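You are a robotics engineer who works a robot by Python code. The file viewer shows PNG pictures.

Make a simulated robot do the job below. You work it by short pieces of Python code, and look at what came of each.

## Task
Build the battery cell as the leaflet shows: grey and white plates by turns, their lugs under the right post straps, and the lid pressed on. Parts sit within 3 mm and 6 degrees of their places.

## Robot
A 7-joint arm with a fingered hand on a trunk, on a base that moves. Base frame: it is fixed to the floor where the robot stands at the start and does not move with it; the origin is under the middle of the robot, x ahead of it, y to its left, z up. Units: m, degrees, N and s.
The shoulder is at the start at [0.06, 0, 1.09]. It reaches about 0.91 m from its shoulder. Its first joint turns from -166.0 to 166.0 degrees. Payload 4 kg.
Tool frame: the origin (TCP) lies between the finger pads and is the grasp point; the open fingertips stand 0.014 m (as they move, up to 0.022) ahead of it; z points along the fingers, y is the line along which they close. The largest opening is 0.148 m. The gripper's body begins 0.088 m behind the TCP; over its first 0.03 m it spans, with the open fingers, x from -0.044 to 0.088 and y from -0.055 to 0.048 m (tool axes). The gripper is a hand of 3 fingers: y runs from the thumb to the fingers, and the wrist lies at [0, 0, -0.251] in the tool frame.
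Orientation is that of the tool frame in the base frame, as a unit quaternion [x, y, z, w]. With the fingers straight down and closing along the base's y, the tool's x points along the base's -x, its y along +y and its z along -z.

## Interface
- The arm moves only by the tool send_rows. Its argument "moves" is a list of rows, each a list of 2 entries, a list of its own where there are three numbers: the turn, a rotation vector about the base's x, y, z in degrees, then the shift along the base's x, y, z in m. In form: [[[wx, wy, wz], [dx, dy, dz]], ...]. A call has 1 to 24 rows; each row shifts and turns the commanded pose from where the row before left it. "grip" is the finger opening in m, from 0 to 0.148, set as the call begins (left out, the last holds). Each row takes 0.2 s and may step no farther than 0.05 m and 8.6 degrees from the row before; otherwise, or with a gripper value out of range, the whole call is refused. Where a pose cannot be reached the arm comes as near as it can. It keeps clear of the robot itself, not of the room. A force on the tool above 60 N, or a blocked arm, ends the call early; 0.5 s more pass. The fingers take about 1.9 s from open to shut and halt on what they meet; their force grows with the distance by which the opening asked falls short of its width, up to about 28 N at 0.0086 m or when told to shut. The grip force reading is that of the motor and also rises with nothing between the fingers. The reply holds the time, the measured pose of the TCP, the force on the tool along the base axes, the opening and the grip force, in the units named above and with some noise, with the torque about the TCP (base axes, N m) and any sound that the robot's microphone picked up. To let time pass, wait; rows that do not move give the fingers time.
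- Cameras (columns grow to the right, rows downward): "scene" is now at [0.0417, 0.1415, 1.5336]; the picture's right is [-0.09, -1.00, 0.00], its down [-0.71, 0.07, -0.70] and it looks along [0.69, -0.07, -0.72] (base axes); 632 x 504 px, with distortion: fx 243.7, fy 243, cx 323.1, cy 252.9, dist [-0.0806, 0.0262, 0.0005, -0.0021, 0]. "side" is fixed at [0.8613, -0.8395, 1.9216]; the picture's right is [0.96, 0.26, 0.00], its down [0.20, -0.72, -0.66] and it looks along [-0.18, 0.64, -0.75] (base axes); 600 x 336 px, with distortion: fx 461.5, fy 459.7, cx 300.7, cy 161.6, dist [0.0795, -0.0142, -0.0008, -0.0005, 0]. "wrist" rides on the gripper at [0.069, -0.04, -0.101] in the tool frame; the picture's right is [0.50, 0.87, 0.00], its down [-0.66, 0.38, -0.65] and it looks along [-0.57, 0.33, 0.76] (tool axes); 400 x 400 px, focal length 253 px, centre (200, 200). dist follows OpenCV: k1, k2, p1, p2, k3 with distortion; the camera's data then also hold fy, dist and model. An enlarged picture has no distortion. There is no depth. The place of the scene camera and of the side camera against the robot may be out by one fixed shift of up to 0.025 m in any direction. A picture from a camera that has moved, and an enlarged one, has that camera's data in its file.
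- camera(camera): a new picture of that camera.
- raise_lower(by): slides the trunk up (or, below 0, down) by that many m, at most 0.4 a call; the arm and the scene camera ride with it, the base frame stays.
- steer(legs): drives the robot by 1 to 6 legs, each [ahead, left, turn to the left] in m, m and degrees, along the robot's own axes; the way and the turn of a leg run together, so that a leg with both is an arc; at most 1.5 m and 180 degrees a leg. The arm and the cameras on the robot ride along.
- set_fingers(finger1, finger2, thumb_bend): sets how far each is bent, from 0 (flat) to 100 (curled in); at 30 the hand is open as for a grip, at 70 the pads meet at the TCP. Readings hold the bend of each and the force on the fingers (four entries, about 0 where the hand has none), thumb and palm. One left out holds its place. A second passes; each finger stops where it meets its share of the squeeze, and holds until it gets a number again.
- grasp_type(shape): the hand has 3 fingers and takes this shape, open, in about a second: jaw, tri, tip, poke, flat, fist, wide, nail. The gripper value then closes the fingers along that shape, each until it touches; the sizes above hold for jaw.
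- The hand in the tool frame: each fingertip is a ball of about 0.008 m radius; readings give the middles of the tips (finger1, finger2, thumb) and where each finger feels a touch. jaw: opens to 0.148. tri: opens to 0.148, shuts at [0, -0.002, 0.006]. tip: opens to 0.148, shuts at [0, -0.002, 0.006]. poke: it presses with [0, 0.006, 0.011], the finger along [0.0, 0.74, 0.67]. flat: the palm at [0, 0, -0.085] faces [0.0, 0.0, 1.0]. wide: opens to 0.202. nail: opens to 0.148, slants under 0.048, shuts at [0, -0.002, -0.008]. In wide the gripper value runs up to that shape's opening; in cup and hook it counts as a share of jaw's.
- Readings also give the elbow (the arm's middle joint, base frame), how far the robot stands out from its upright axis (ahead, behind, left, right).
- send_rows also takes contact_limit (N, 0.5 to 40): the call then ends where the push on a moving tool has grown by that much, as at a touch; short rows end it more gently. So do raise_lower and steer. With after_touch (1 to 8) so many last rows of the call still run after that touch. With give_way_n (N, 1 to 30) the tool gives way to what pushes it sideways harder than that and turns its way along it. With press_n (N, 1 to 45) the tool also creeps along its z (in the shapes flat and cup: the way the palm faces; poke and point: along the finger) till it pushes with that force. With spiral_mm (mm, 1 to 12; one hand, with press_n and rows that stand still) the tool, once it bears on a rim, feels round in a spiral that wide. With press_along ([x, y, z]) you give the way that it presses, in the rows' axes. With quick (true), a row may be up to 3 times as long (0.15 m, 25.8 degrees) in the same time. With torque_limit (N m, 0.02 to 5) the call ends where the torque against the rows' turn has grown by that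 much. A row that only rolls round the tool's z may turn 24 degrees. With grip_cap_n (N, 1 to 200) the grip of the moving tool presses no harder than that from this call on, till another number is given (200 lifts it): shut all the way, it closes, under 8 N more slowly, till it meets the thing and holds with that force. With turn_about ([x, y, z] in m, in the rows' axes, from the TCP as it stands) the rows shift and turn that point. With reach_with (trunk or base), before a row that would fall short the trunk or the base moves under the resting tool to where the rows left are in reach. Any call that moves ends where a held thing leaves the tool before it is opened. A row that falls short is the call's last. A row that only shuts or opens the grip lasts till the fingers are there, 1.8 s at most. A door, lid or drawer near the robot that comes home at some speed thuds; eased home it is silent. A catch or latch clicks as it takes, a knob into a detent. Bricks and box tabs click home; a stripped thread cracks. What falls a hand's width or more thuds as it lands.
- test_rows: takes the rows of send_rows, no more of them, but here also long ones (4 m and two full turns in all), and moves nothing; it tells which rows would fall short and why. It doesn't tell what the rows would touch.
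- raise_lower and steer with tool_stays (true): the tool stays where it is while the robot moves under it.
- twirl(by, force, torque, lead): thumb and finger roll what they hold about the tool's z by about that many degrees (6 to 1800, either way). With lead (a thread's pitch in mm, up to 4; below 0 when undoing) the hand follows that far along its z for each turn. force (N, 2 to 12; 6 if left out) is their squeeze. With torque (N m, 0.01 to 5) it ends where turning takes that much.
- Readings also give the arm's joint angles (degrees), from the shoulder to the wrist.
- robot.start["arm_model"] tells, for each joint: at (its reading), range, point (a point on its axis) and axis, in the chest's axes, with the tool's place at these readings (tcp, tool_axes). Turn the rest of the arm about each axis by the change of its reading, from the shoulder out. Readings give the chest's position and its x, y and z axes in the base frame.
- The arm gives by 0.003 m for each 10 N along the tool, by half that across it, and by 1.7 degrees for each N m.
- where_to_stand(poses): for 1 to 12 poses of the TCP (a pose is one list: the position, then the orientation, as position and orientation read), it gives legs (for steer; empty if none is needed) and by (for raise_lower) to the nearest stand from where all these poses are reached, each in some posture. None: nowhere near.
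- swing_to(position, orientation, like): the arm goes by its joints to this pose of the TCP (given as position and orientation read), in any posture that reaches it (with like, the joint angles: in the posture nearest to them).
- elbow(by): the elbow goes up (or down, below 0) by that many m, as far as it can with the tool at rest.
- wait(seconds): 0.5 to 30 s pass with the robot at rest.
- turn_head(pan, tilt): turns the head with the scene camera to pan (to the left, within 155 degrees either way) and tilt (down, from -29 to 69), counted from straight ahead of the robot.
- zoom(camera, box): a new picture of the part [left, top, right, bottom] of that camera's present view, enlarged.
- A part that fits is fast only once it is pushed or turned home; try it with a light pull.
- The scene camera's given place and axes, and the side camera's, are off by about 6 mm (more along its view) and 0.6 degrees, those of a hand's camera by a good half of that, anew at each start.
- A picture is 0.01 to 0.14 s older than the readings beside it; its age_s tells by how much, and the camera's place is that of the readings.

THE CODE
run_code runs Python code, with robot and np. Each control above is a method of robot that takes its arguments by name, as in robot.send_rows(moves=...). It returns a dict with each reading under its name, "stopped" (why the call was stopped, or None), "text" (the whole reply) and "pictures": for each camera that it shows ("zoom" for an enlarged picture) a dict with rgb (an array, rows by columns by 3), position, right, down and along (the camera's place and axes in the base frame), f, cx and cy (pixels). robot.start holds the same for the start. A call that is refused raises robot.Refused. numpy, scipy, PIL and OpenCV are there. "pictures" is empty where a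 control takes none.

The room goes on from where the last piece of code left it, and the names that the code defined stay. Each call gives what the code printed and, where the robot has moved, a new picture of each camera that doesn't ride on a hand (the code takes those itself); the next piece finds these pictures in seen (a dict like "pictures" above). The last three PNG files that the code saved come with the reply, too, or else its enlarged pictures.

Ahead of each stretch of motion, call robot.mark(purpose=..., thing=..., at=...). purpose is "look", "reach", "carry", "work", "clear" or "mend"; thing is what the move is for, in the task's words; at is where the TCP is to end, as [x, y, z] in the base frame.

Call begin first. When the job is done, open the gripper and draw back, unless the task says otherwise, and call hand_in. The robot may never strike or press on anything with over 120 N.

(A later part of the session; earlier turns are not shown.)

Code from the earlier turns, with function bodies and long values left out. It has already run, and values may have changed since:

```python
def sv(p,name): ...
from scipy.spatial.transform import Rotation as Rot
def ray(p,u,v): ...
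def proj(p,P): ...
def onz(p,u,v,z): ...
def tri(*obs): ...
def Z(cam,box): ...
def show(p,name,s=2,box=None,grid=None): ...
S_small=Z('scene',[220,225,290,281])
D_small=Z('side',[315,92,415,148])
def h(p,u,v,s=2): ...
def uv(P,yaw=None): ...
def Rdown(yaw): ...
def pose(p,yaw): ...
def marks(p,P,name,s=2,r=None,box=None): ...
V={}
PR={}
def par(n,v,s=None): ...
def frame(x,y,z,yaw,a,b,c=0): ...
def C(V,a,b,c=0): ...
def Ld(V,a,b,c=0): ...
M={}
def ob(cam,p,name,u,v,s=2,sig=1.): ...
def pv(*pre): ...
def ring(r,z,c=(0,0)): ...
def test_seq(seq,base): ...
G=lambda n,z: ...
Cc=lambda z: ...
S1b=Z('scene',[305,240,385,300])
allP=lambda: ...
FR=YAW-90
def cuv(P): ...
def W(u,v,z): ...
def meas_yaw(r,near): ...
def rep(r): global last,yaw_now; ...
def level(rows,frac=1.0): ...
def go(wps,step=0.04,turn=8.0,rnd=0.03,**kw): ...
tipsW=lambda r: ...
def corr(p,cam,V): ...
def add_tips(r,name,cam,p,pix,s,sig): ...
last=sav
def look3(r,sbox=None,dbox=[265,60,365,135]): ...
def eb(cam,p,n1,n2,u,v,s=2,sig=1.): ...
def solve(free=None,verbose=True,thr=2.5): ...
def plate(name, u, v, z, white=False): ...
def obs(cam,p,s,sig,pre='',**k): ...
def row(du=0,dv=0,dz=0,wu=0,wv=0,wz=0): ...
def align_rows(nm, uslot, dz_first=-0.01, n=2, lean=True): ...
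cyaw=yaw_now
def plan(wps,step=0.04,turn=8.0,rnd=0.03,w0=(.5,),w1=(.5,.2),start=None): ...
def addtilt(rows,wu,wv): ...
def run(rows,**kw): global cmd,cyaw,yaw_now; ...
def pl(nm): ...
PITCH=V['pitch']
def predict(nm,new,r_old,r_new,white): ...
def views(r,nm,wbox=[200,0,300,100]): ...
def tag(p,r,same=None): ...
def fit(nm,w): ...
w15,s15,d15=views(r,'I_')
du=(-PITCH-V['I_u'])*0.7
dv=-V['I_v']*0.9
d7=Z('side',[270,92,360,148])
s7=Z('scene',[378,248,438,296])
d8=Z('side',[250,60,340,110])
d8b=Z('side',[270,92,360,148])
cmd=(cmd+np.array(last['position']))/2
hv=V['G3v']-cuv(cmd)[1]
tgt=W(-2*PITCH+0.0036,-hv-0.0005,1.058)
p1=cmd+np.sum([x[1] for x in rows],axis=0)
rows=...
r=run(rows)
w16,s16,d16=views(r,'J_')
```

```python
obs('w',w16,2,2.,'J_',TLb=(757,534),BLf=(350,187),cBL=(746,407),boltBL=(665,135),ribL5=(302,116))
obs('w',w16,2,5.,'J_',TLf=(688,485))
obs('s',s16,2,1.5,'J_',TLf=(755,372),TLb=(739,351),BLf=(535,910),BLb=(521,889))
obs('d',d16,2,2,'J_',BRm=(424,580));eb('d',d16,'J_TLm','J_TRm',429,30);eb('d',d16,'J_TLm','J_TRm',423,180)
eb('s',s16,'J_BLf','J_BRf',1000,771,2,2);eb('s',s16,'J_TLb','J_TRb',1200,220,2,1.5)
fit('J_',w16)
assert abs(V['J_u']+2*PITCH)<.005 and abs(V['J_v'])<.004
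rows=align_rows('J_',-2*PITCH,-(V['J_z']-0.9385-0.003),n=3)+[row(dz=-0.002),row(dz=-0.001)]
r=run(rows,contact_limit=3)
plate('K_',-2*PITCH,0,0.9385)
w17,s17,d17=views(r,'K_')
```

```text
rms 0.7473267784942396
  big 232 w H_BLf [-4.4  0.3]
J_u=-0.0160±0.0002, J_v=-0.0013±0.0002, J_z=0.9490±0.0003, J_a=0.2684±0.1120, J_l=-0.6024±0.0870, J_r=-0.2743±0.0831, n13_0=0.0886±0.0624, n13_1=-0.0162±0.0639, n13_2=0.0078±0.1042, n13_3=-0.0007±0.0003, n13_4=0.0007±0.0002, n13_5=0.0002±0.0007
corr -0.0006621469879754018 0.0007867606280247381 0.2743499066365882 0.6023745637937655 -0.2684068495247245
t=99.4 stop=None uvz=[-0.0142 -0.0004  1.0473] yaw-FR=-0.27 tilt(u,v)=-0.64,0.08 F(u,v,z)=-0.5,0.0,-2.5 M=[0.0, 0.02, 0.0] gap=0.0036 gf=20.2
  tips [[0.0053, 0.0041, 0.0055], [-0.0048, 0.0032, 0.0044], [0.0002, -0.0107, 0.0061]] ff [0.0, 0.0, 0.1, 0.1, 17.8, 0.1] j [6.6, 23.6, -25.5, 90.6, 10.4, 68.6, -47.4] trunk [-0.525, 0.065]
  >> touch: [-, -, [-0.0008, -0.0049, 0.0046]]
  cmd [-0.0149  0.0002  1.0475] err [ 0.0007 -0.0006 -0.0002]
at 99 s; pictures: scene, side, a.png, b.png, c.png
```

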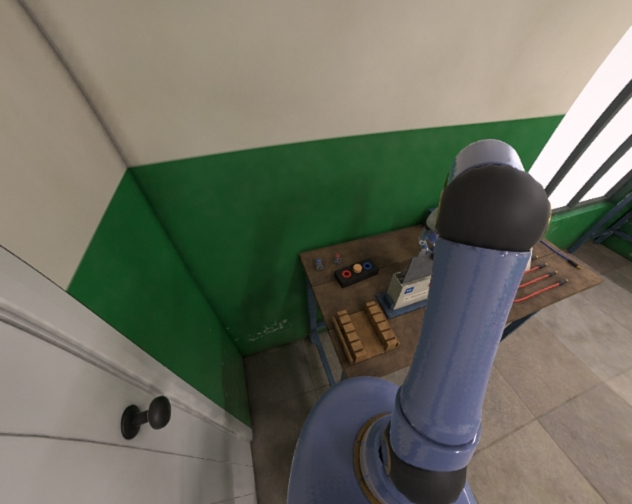

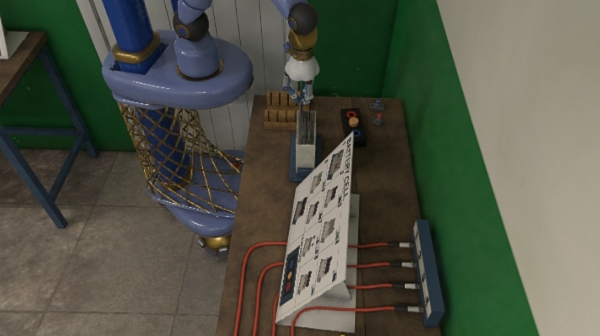

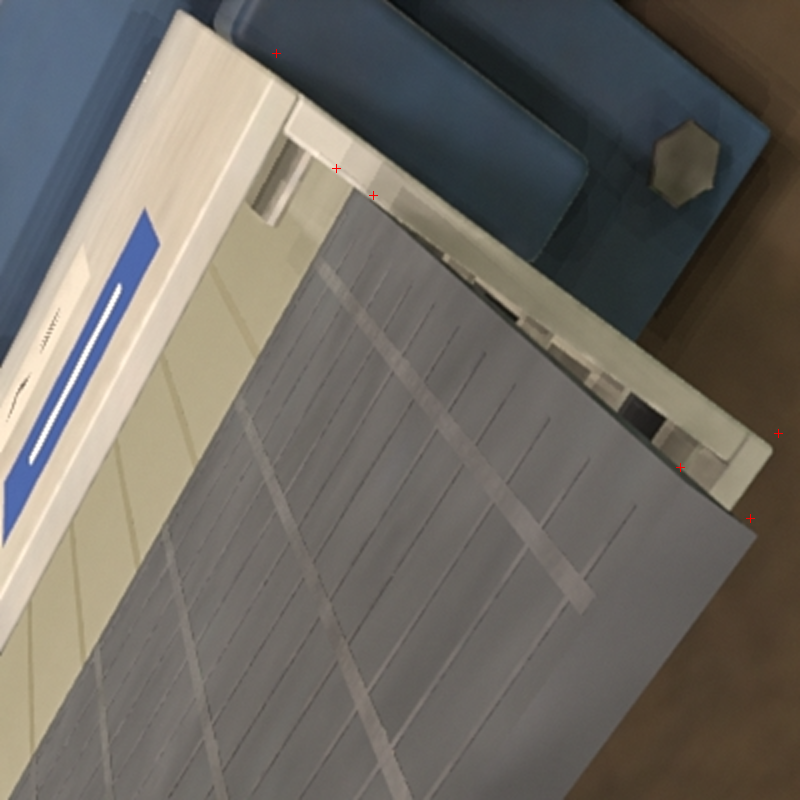

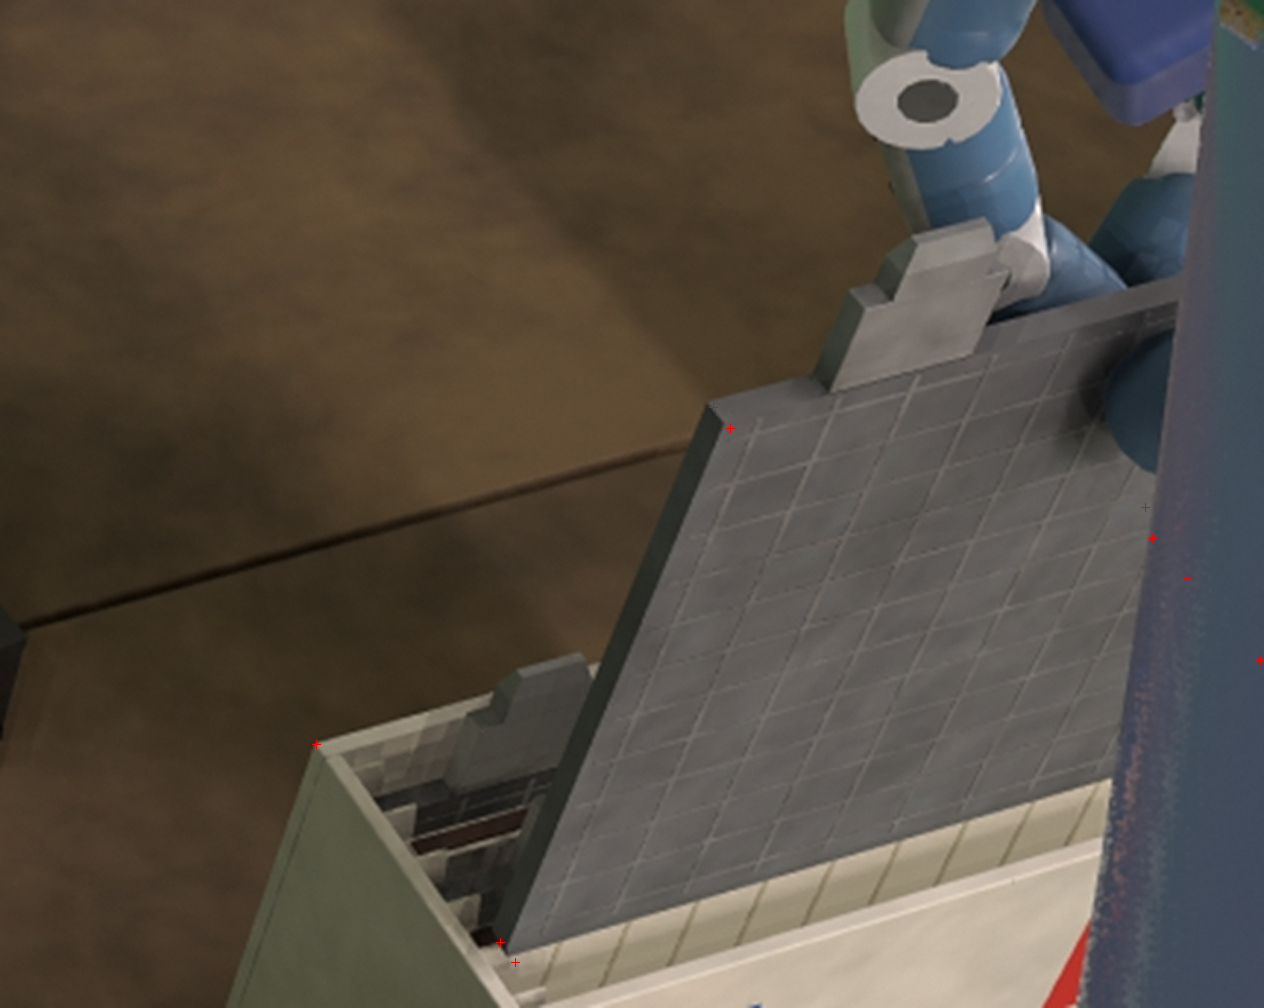

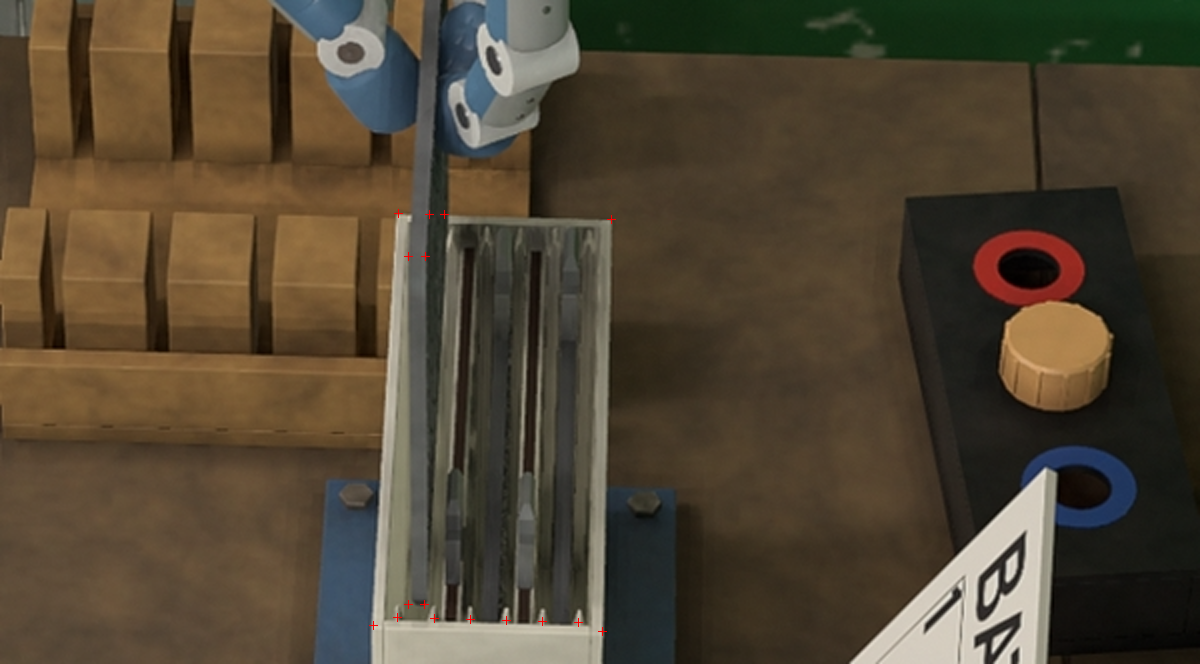

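```python
obs('w',w17,2,2.,'K_',TLb=(757,535),BLf=(354,190),cBL=(773,449),boltBL=(685,164),ribL5=(309,156))
obs('s',s17,2,1.5,'K_',TLf=(725,424),TLb=(709,404),BLf=(509,955),BLb=(494,934))
obs('d',d17,2,2,'K_',BRm=(420,603));eb('d',d17,'K_TLm','K_TRm',430,30);eb('d',d17,'K_TLm','K_TRm',421,200)
eb('s',s17,'K_BLf','K_BRf',1050,797,2,2);eb('s',s17,'K_TLb','K_TRb',1160,280,2,1.5)
fit('K_',w17)
for n in ['TLm','TRm','BLm','BRm']: print(n,cuv(M['K_'+n](V)))
du=(-2*PITCH-V['K_u'])*0.8;dv=-V['K_v']*0.9
assert abs(du)<0.002 and abs(dv)<0.002
r=run([row(du/2,dv/2,-0.0003),row(du/2,dv/2,-0.0007)]+[row(dz=-0.002)]*6,contact_limit=3.5)
if not r['stopped']:
    dz=0.951-cmd[2];n=17
    r=run([row(0,0,dz/n) for _ in range(n)],contact_limit=4)
d7=Z('side',[270,92,360,148]);show(d7,'a.png')
s7=Z('scene',[378,248,438,296]);show(s7,'b.png')
```

```text
rms 0.7469964732860472
  big 232 w H_BLf [-4.4  0.3]
K_u=-0.0167±0.0002, K_v=0.0006±0.0002, K_z=0.9390±0.0002, K_a=-0.0694±0.1125, K_l=-0.4251±0.0867, K_r=-0.0036±0.0818, n14_0=0.1149±0.0626, n14_1=0.1559±0.0682, n14_2=-0.0123±0.1050, n14_3=-0.0008±0.0003, n14_4=0.0008±0.0002, n14_5=0.0007±0.0007
TLm [-0.0174  0.0722  1.0541]
TRm [-0.0176 -0.071   1.0541]
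BLm [-0.0166  0.0721  0.9389]
BRm [-0.0168 -0.071   0.939 ]
t=101.4 stop=None uvz=[-0.0156  0.0012  1.0341] yaw-FR=-0.27 tilt(u,v)=-0.64,0.08 F(u,v,z)=1.3,0.1,-3.1 M=[-0.02, 0.01, 0.0] gap=0.0036 gf=20.5
  tips [[0.0053, 0.0041, 0.0055], [-0.0048, 0.0032, 0.0044], [0.0002, -0.0107, 0.0061]] ff [0.1, 0.0, 0.0, 0.0, 17.8, 0.0] j [6.8, 24.3, -25.2, 92.1, 10.7, 66.5, -47.8] trunk [-0.525, 0.065]
  >> touch: [-, -, [-0.0003, -0.0044, 0.005]]
  cmd [-0.0158 -0.0003  1.0345] err [ 0.0002  0.0016 -0.0004]
t=105.2 stop=None uvz=[-0.0159 -0.0016  0.9512] yaw-FR=-0.27 tilt(u,v)=-0.62,0.24 F(u,v,z)=-0.7,-0.2,-3.7 M=[0.0, -0.02, 0.02] gap=0.0036 gf=19.5
  tips [[0.0053, 0.0041, 0.0055], [-0.0048, 0.0032, 0.0044], [0.0002, -0.0107, 0.0061]] ff [0.1, 0.0, 0.1, 0.0, 17.9, 0.0] j [8.7, 30.3, -22.9, 98.6, 13.7, 54.4, -50.1] trunk [-0.525, 0.065]
  >> touch: [-, -, [0.0, -0.005, 0.0053]]
  cmd [-0.0158 -0.0003  0.951 ] err [-0.0001 -0.0012  0.0002]
at 105 s; pictures: scene, side, a.png, b.png
```

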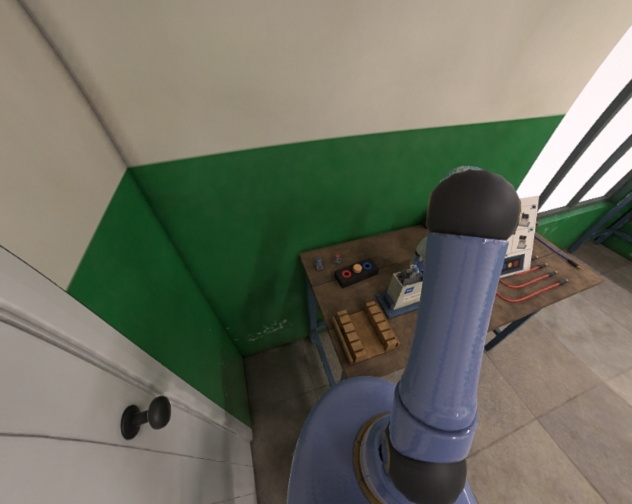

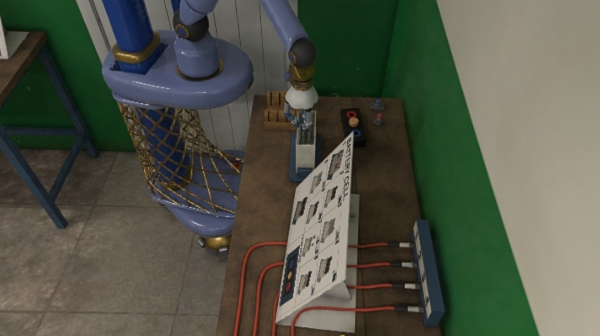

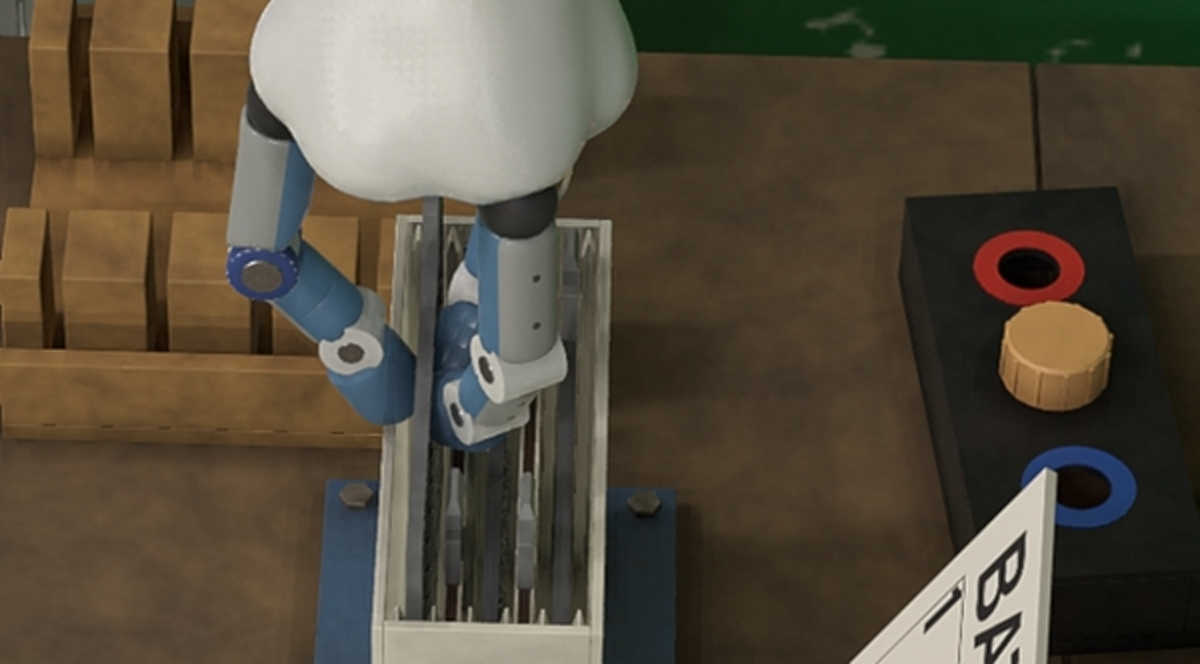

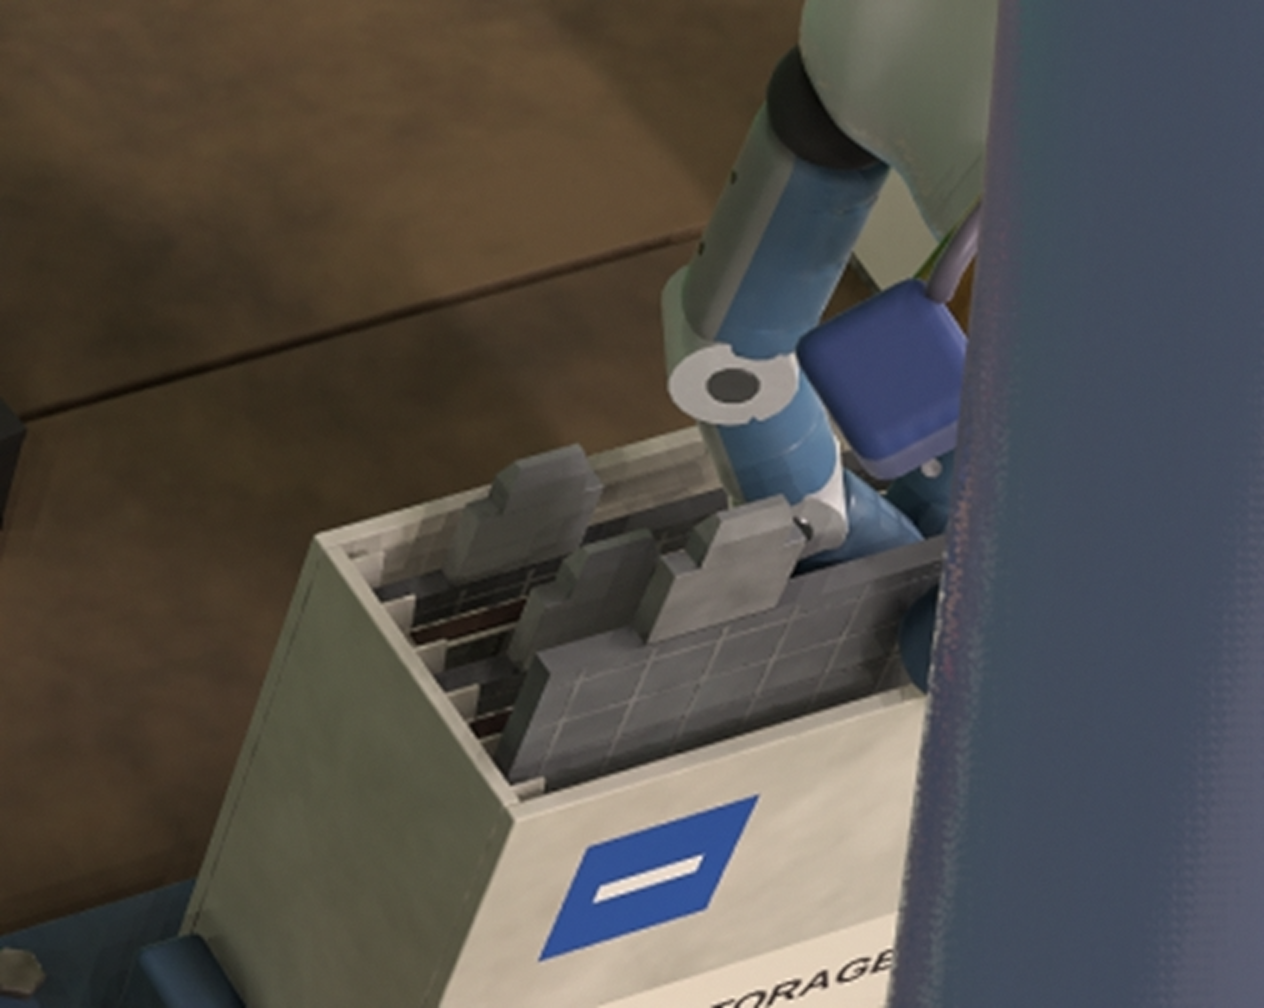

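```python
def T3(*o):
    X,e=tri(*[(corr(p,c,V),(u+.5)/2-.5,(v+.5)/2-.5) for c,p,u,v in o]);return X,max(e)
def Zs(c,p,u,v,z,s=2): return onz(corr(p,c,V),(u+.5)/s-.5,(v+.5)/s-.5,z)
for n,o in {'bFL':[('s',S_small,228,471),('d',D_small,667,130),('s',S1b,192,489)],'bFR':[('s',S_small,348,447),('d',D_small,665,182),('s',S1b,293,466)],'bBR':[('s',S_small,334,312),('d',D_small,829,195)],'bBL':[('d',D_small,826,140),('s',S1b,144,350)],
 'bFRbot':[('s',S_small,352,473),('d',D_small,664,209),('s',S1b,293,492)],
 'r1':[('s',S_small,640,365),('d',D_small,697,346),('s',S1b,543,384)],'r2':[('s',S_small,690,299),('d',D_small,770,376),('s',S1b,573,317)],'r0':[('s',S_small,527,341),('s',S1b,431,358)]}.items():
    X,e=T3(*o);print(n,cuv(X),round(e,4))
print('r3',cuv(Zs('d',D_small,829,329,.8085)),cuv(Zs('s',S1b,461,291,.8085)))
print(cuv(M['blue'](V)),cuv(M['red'](V)),V['tz'])
zb=Z('scene',[310,252,330,272]);zr=Z('scene',[329,249,349,267]);zd=Z('side',[362,95,396,130])
show(zb,'a.png',1.5);show(zr,'b.png',1.5);show(zd,'c.png',2)
```

```text
bFL [0.2249 0.2641 0.8087] 0.0004
bFR [0.2225 0.2379 0.8103] 0.0013
bBR [0.2714 0.236  0.8089] 0.0003
bBL [0.2728 0.2613 0.8089] 0.0
bFRbot [0.2235 0.2382 0.8   ] 0.0003
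r1 [0.2285 0.1693 0.809 ] 0.0011
r2 [0.2472 0.1546 0.8103] 0.0005
r0 [0.2475 0.1932 0.8078] 0.0002
r3 [0.2667 0.1778 0.8085] [0.2664 0.1779 0.8085]
[0.2483 0.2499 0.8373] [0.2474 0.1741 0.8373] 0.7987994498512916
at 105 s; pictures: a.png, b.png, c.png
```

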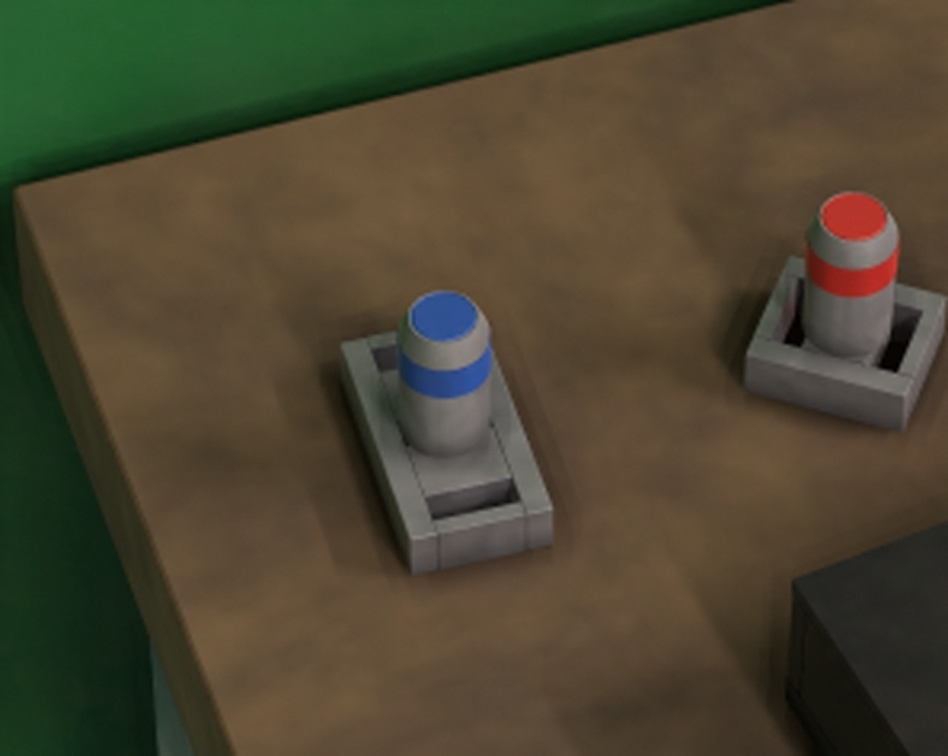

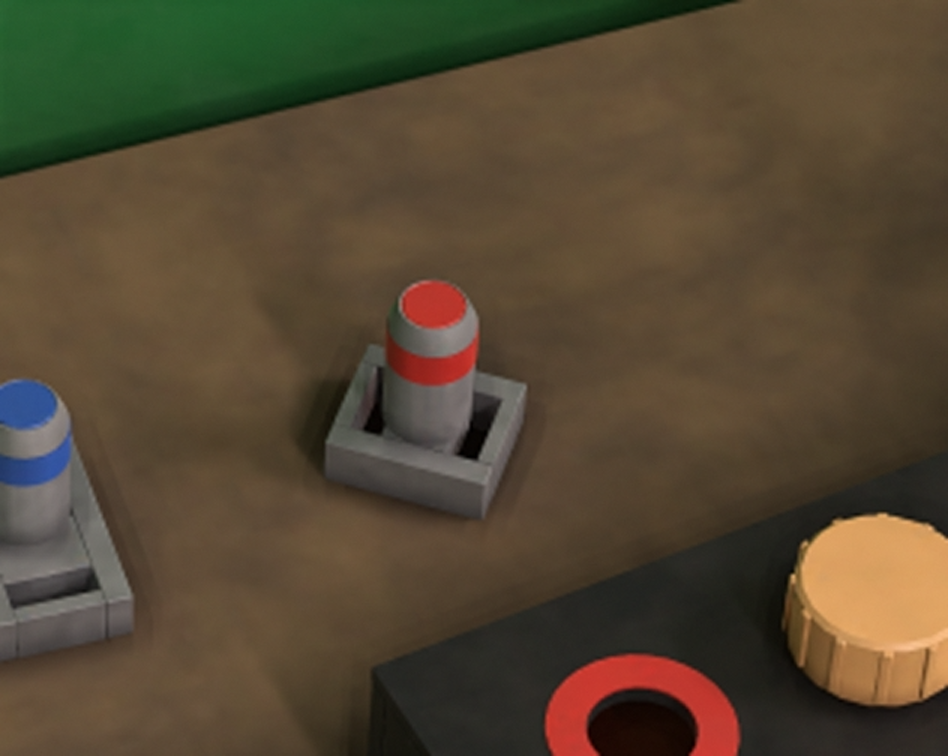

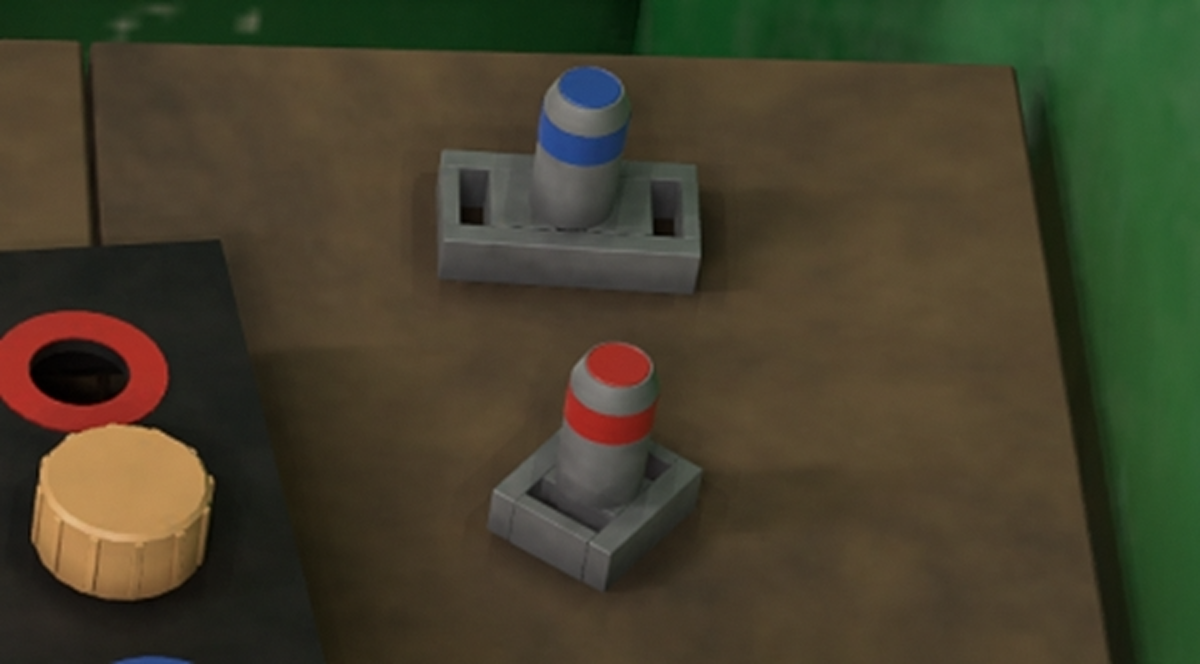

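```python
robot.mark(purpose='clear',thing='grey plate',at=list(map(float,cmd)))
r=run([row()],grip=0.016)
yb=FR-2.7
tgt=M['blue'](V)*[1,1,0]+[0,0,0.868]
robot.mark(purpose='reach',thing='blue post strap',at=list(map(float,tgt-[0,0,0.038])))
rows=addtilt(plan([(np.r_[cmd[:2],1.0],FR),(W(0.10,0.115,0.99),FR-1.3),(tgt+[0,0,.05],yb),(tgt,yb)],rnd=0.035,w1=(.6,.3,.12,.05)),-0.15,-0.6)
print(robot.test_rows(moves=rows+[row(dz=-0.04)])['text'])
r=run(rows,grip=0.034)
w18=tag(Z('wrist',[130,90,290,250]),r);marks(corr(w18,'w',V),np.vstack([tipsW(r),M['blue'](V)]),'a.png')
d18=Z('side',[335,70,425,125]);marks(corr(d18,'d',V),np.vstack([tipsW(r),M['blue'](V)]),'b.png')
s18=Z('scene',[385,252,450,304]);show(s18,'c.png')
d18b=Z('side',[270,92,360,148])
```

```text
t=106.5 stop=None uvz=[-0.0148 -0.002   0.9515] yaw-FR=-0.27 tilt(u,v)=-0.64,0.08 F(u,v,z)=0.1,-0.2,-0.7 M=[0.01, 0.03, 0.01] gap=0.0152 gf=0.1
  tips [[0.0131, 0.0086, 0.007], [-0.0126, 0.0079, 0.0068], [-0.0002, -0.015, 0.0062]] ff [0.0, 0.0, 0.0, 0.0, 0.0, 0.0] j [8.7, 30.3, -22.9, 98.5, 13.6, 54.5, -50.1] trunk [-0.525, 0.065]
  cmd [-0.0158 -0.0003  0.951 ] err [ 0.001  -0.0017  0.0005]
every row is in reach
fingertips at the last pose, as now bent (base frame): [[0.816, 0.455, 0.821], [0.821, 0.43, 0.821], [0.796, 0.438, 0.821]]
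t=109.9 stop=None uvz=[0.2505 0.2508 0.868 ] yaw-FR=-2.31 tilt(u,v)=-0.14,0.18 F(u,v,z)=0.5,0.3,-0.5 M=[-0.01, -0.01, -0.04] gap=0.0352 gf=0.0
  tips [[0.0226, 0.0115, 0.0063], [-0.0208, 0.0127, 0.0068], [0.0001, -0.0249, 0.0055]] ff [0.0, 0.1, 0.1, 0.0, 0.0, 0.1] j [-15.5, 64.3, -15.9, 48.9, 15.6, 68.4, -8.7] trunk [-0.525, 0.065]
  cmd [0.2483 0.2499 0.868 ] err [0.0022 0.0008 0.    ]
at 110 s; pictures: scene, side, a.png, b.png, c.png
```

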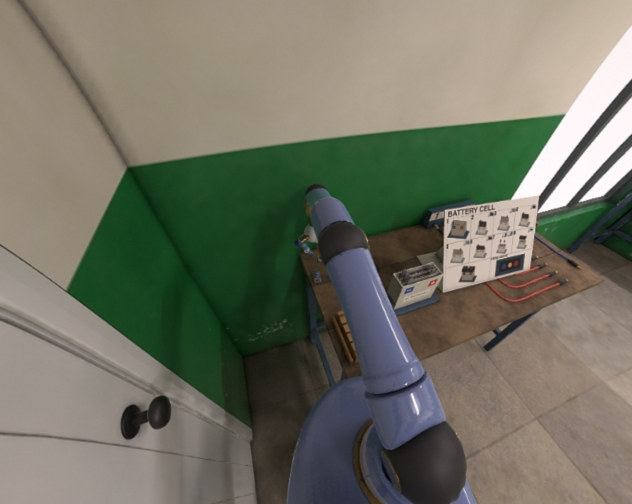

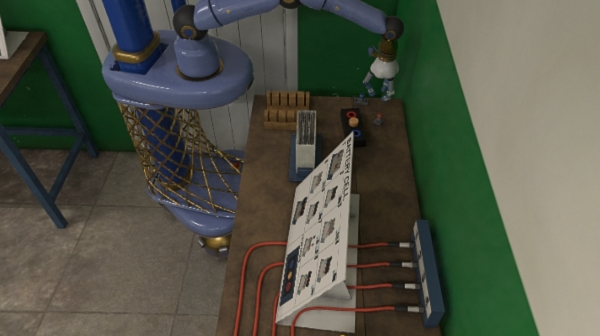

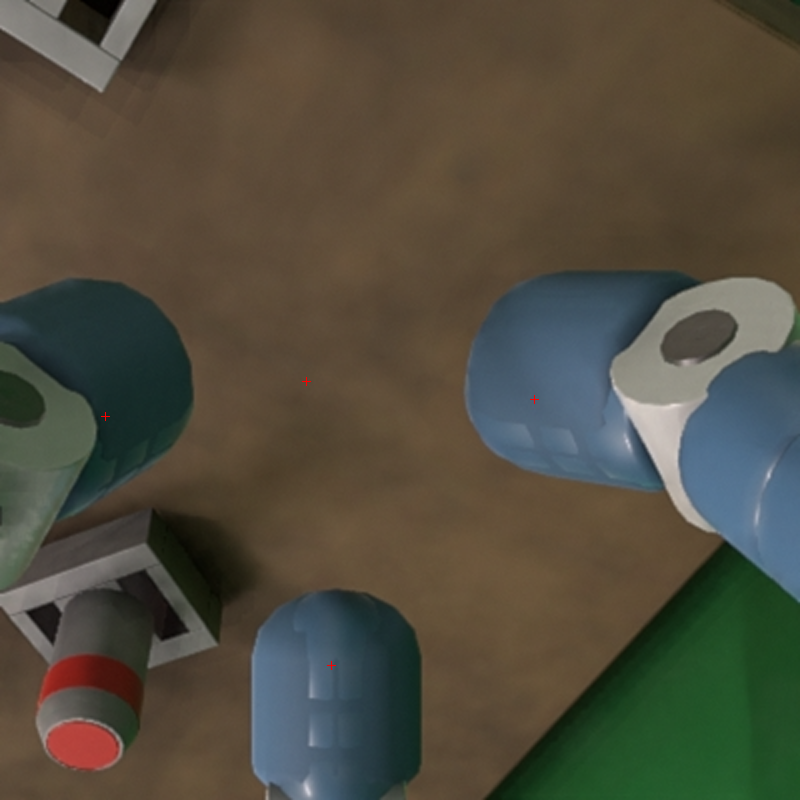

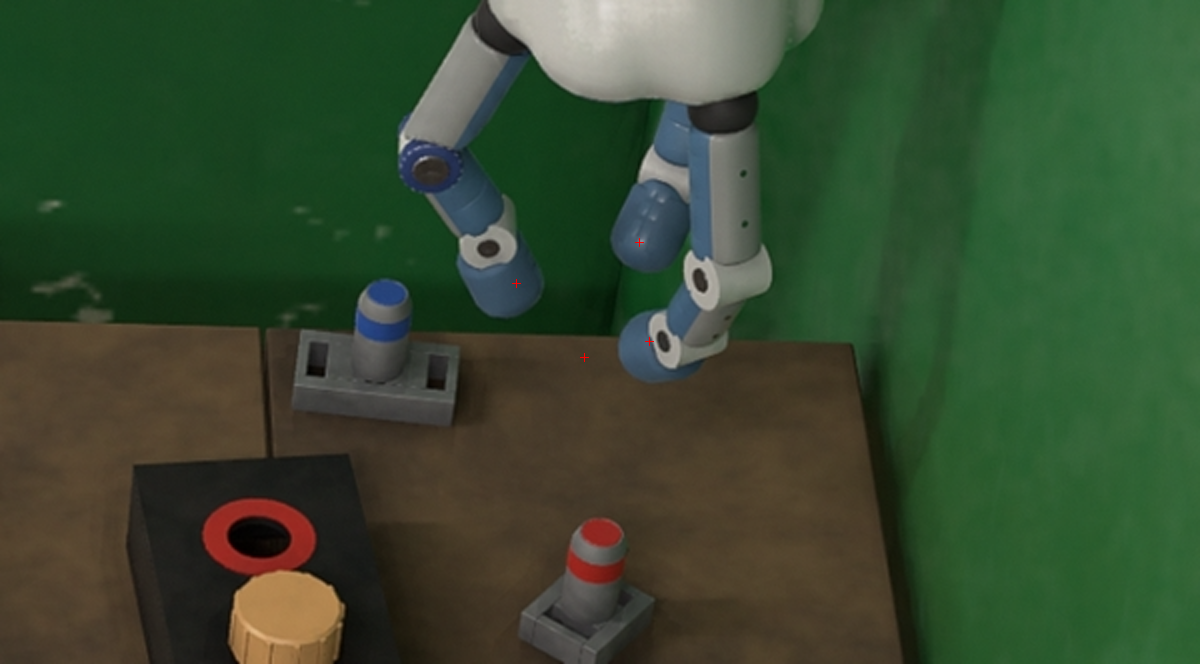

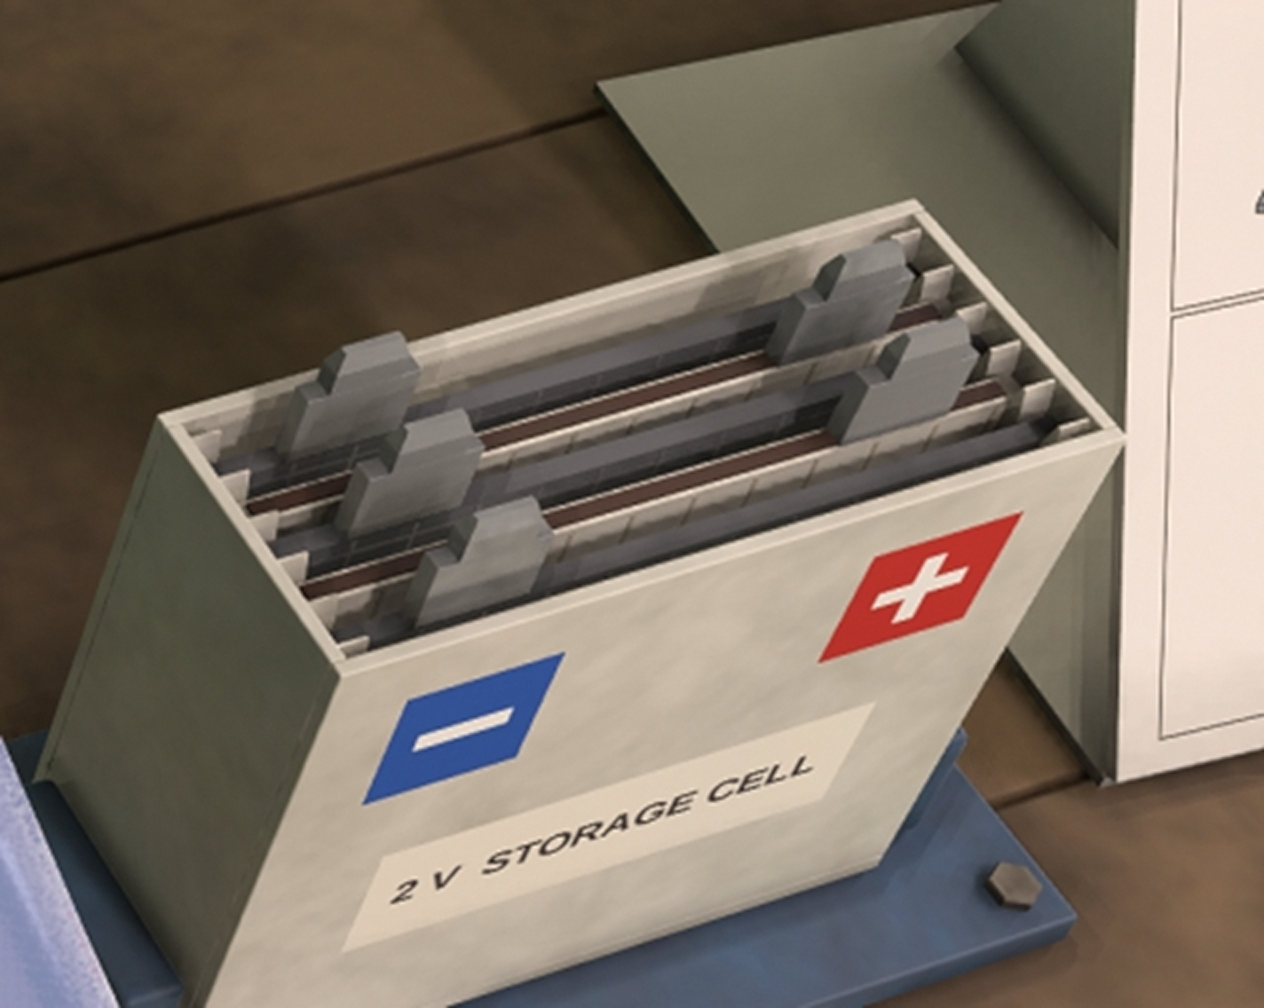

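```python
print(last['text'])
w19=tag(Z('wrist',[60,0,220,160]),r,w18);show(w19,'a.png')
s19=Z('scene',[298,258,338,292]);show(s19,'b.png')
d19=Z('side',[335,85,405,140]);marks(corr(d19,'d',V),np.array([M[n](V) for n in ['blue','red','cap','lidredhole','lidBL','lidFL','tableBL']]),'c.png')
```

```text
time: 109.9
position: [0.8124, 0.4423, 0.868]
orientation: [0.636, 0.772, 0.0, -0.002]
ft_force: [0.4, 0.4, -0.5]
moment: [-0.01, -0.01, -0.04]
finger_gap: 0.0352
grasp_force: 0.0
shape: jaw
bend: [61.0, 61.0, 60.0]
finger forces: [0.0, 0.1, 0.1, 0.0, 0.0, 0.1]
fingertips: [[0.0226, 0.0115, 0.0063], [-0.0208, 0.0127, 0.0068], [0.0001, -0.0249, 0.0055]]
joint angles: [-15.5, 64.3, -15.9, 48.9, 15.6, 68.4, -8.7]
elbow: [0.4983, 0.4211, 1.2062]
joints allow a turn about the tool's z of: [190.0, -180.0]
trunk travel left (down, up): [-0.525, 0.065]
robot x, y, heading: [0.1321, 0.3423, -0.1]
stands out: [0.733, 0.339, 0.328, 0.328]
chest position: [0.1305, 0.3437, 1.0884]
chest axes: [[1.0, -0.0038, -0.0002], [0.0038, 1.0, -0.0001], [0.0002, 0.0001, 1.0]]
head pan, tilt: [-5.4, 45.8]
at 110 s; pictures: a.png, b.png, c.png
```

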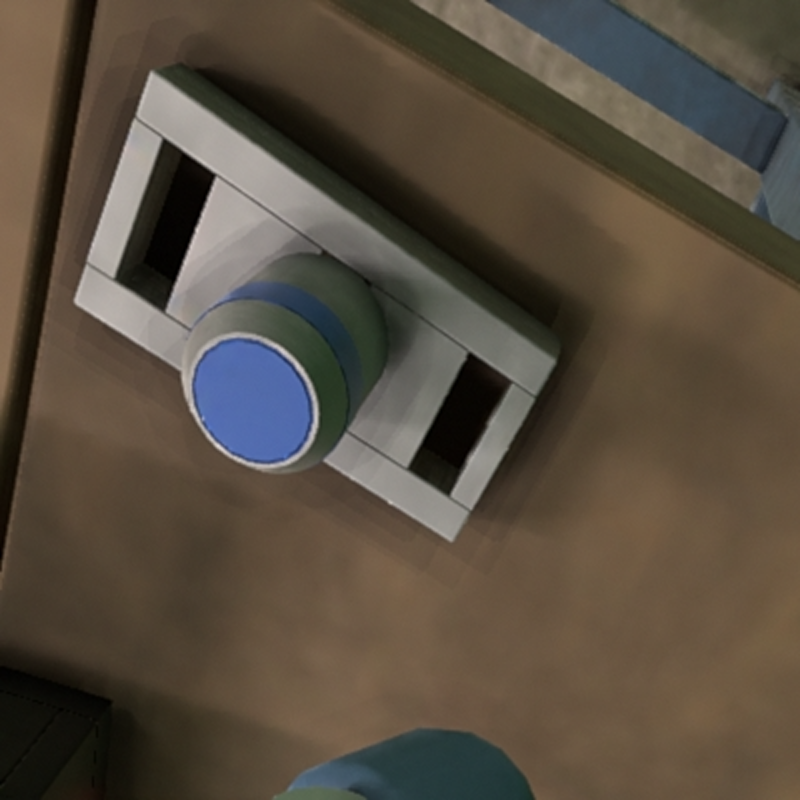

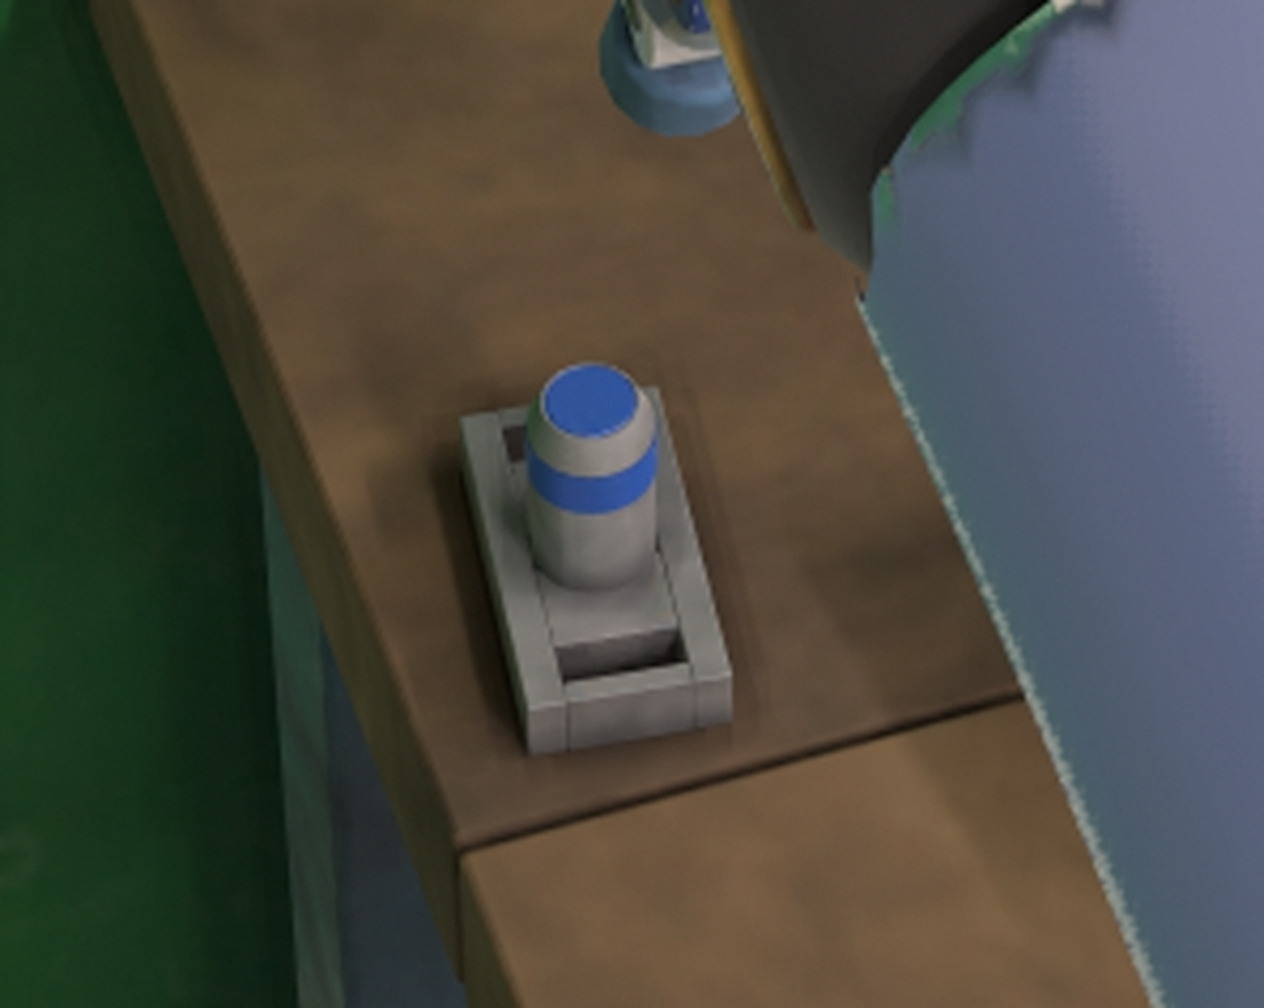

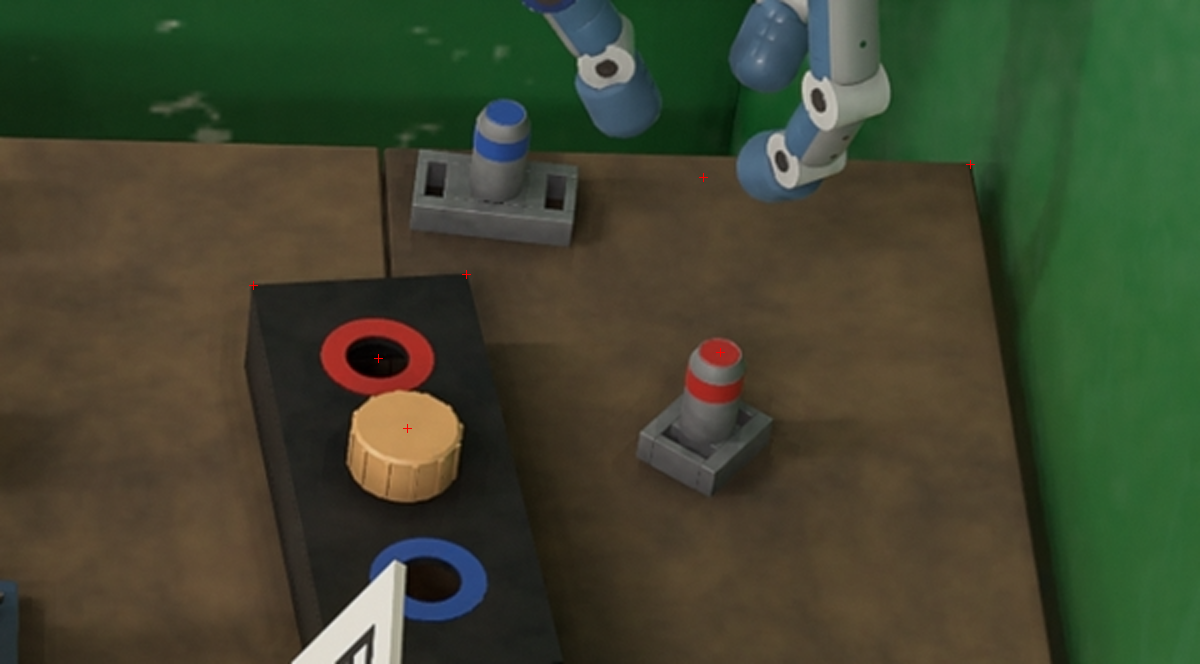

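```python
par('sAb',.0485);par('sAr',.0305);par('sB',.0245);par('sH',.010);par('sP',.0385)
def strap(name,u,v,z,a,red=False,flat=False):
    for k,x in dict(u=u,v=v,z=z,a=a,l=0,r=0).items(): par(name+k,x)
    PR[name+'l']=(0,.05 if flat else 3.);PR[name+'r']=(0,.05 if flat else 3.)
    def P(Vv_,a,b,c):
        R_=Rot.from_euler('xyz',[Vv_[name+'r'],Vv_[name+'l'],Vv_[name+'a']],degrees=True)
        q=R_.apply([a*Vv_['sAr' if red else 'sAb']/2,b*Vv_['sB']/2,[0,Vv_['sH'],Vv_['sP']][c]])
        return C(Vv_,Vv_[name+'u']+q[0],Vv_[name+'v']+q[1],Vv_[name+'z']+q[2]-Vv_['cz'])
    for n,(a_,b_) in {'BL':(1,1),'BR':(1,-1),'FR':(-1,-1),'FL':(-1,1)}.items():
        M[name+n]=lambda Vv_,a=a_,b=b_:P(Vv_,a,b,1);M[name+n+'b']=lambda Vv_,a=a_,b=b_:P(Vv_,a,b,0)
    M[name+'top']=lambda Vv_:P(Vv_,0,0,2)
def sp(nm): return np.array([M[nm+k](V) for k in ['BL','BR','FR','FL','BLb','BRb','FRb','FLb','top']])
q=cuv(Zs('s',s19,591,401,.8373));print(q)
strap('L_',q[0],q[1],.799,-6,flat=True)
obs('w',w19,2,2.,'L_',FL=(151,71),FR=(74,301),BR=(453,542),BL=(557,359),top=(254,400),lidBL=(112,701))
obs('s',s19,2,2.,'L_',BL=(461,418),BR=(658,387),FL=(528,709),FR=(732,674),FLb=(530,755),FRb=(731,720),top=(591,401))
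obs('d',d19,2,1.2,'L_',FL=(418,150),BL=(579,166),BR=(574,219),FR=(412,204),FRb=(410,230),BRb=(570,246),top=(505,111))
obs('w',w18,2,2.5,'L_',red=(84,744))
strap('R_',.2474,.1741,.799,51.5,red=True,flat=True)
obs('s',S_small,2,1.5,'R_',BL=(527,341),FL=(640,365),FR=(690,299),FLb=(642,396),top=(582,232))
obs('d',D_small,2,1.5,'R_',FL=(697,346),FR=(770,376),BR=(829,329),FRb=(768,403),top=(776,264))
obs('s',S1b,2,1.5,'R_',BR=(461,291),BL=(431,358),FL=(543,384),FR=(573,317),FLb=(541,411),top=(507,260))
obs('w',w18,2,2.5,'R_',BL=(146,542),BR=(218,645),BLb=(154,508),top=(84,744))
for k in range(4): solve(['L_','R_','sA','sB','sH','sP',f"n{w18['id']}_"],verbose=(k==3),thr=3.3)
pv('L_','R_','sA','sB','sH','sP',f"n{w18['id']}_")
marks(corr(w19,'w',V),sp('L_'),'a.png');show(d18b,'b.png')
sl=Z('scene',[395,262,420,285]);show(sl,'c.png')
```

```text
[0.1918 0.2763 0.8373]
rms 2.61988862516137
  big 232 w H_BLf [-4.4  0.3]
  big 282 w lidBL [-42.6  57.2]
  big 299 s R_FL [-3.5  2.1]
  big 304 d R_FR [1.5 3.1]
n15_0=0.0217±0.1134, n15_1=0.1177±0.1238, n15_2=-0.0049±0.0927, n15_3=-0.0005±0.0002, n15_4=0.0010±0.0002, n15_5=0.0018±0.0004, sAb=0.0478±0.0002, sAr=0.0295±0.0003, sB=0.0255±0.0001, sH=0.0094±0.0002, sP=0.0376±0.0003, L_u=0.1917±0.0001, L_v=0.2764±0.0001, L_z=0.7999±0.0002, L_a=-6.9555±0.1737, L_l=-0.0052±0.0490, L_r=-0.0079±0.0496, R_u=0.2473±0.0002, R_v=0.1739±0.0001, R_z=0.7999±0.0003, R_a=51.9494±0.4022, R_l=0.0066±0.0499, R_r=-0.0020±0.0498
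at 110 s; pictures: a.png, b.png, c.png
```

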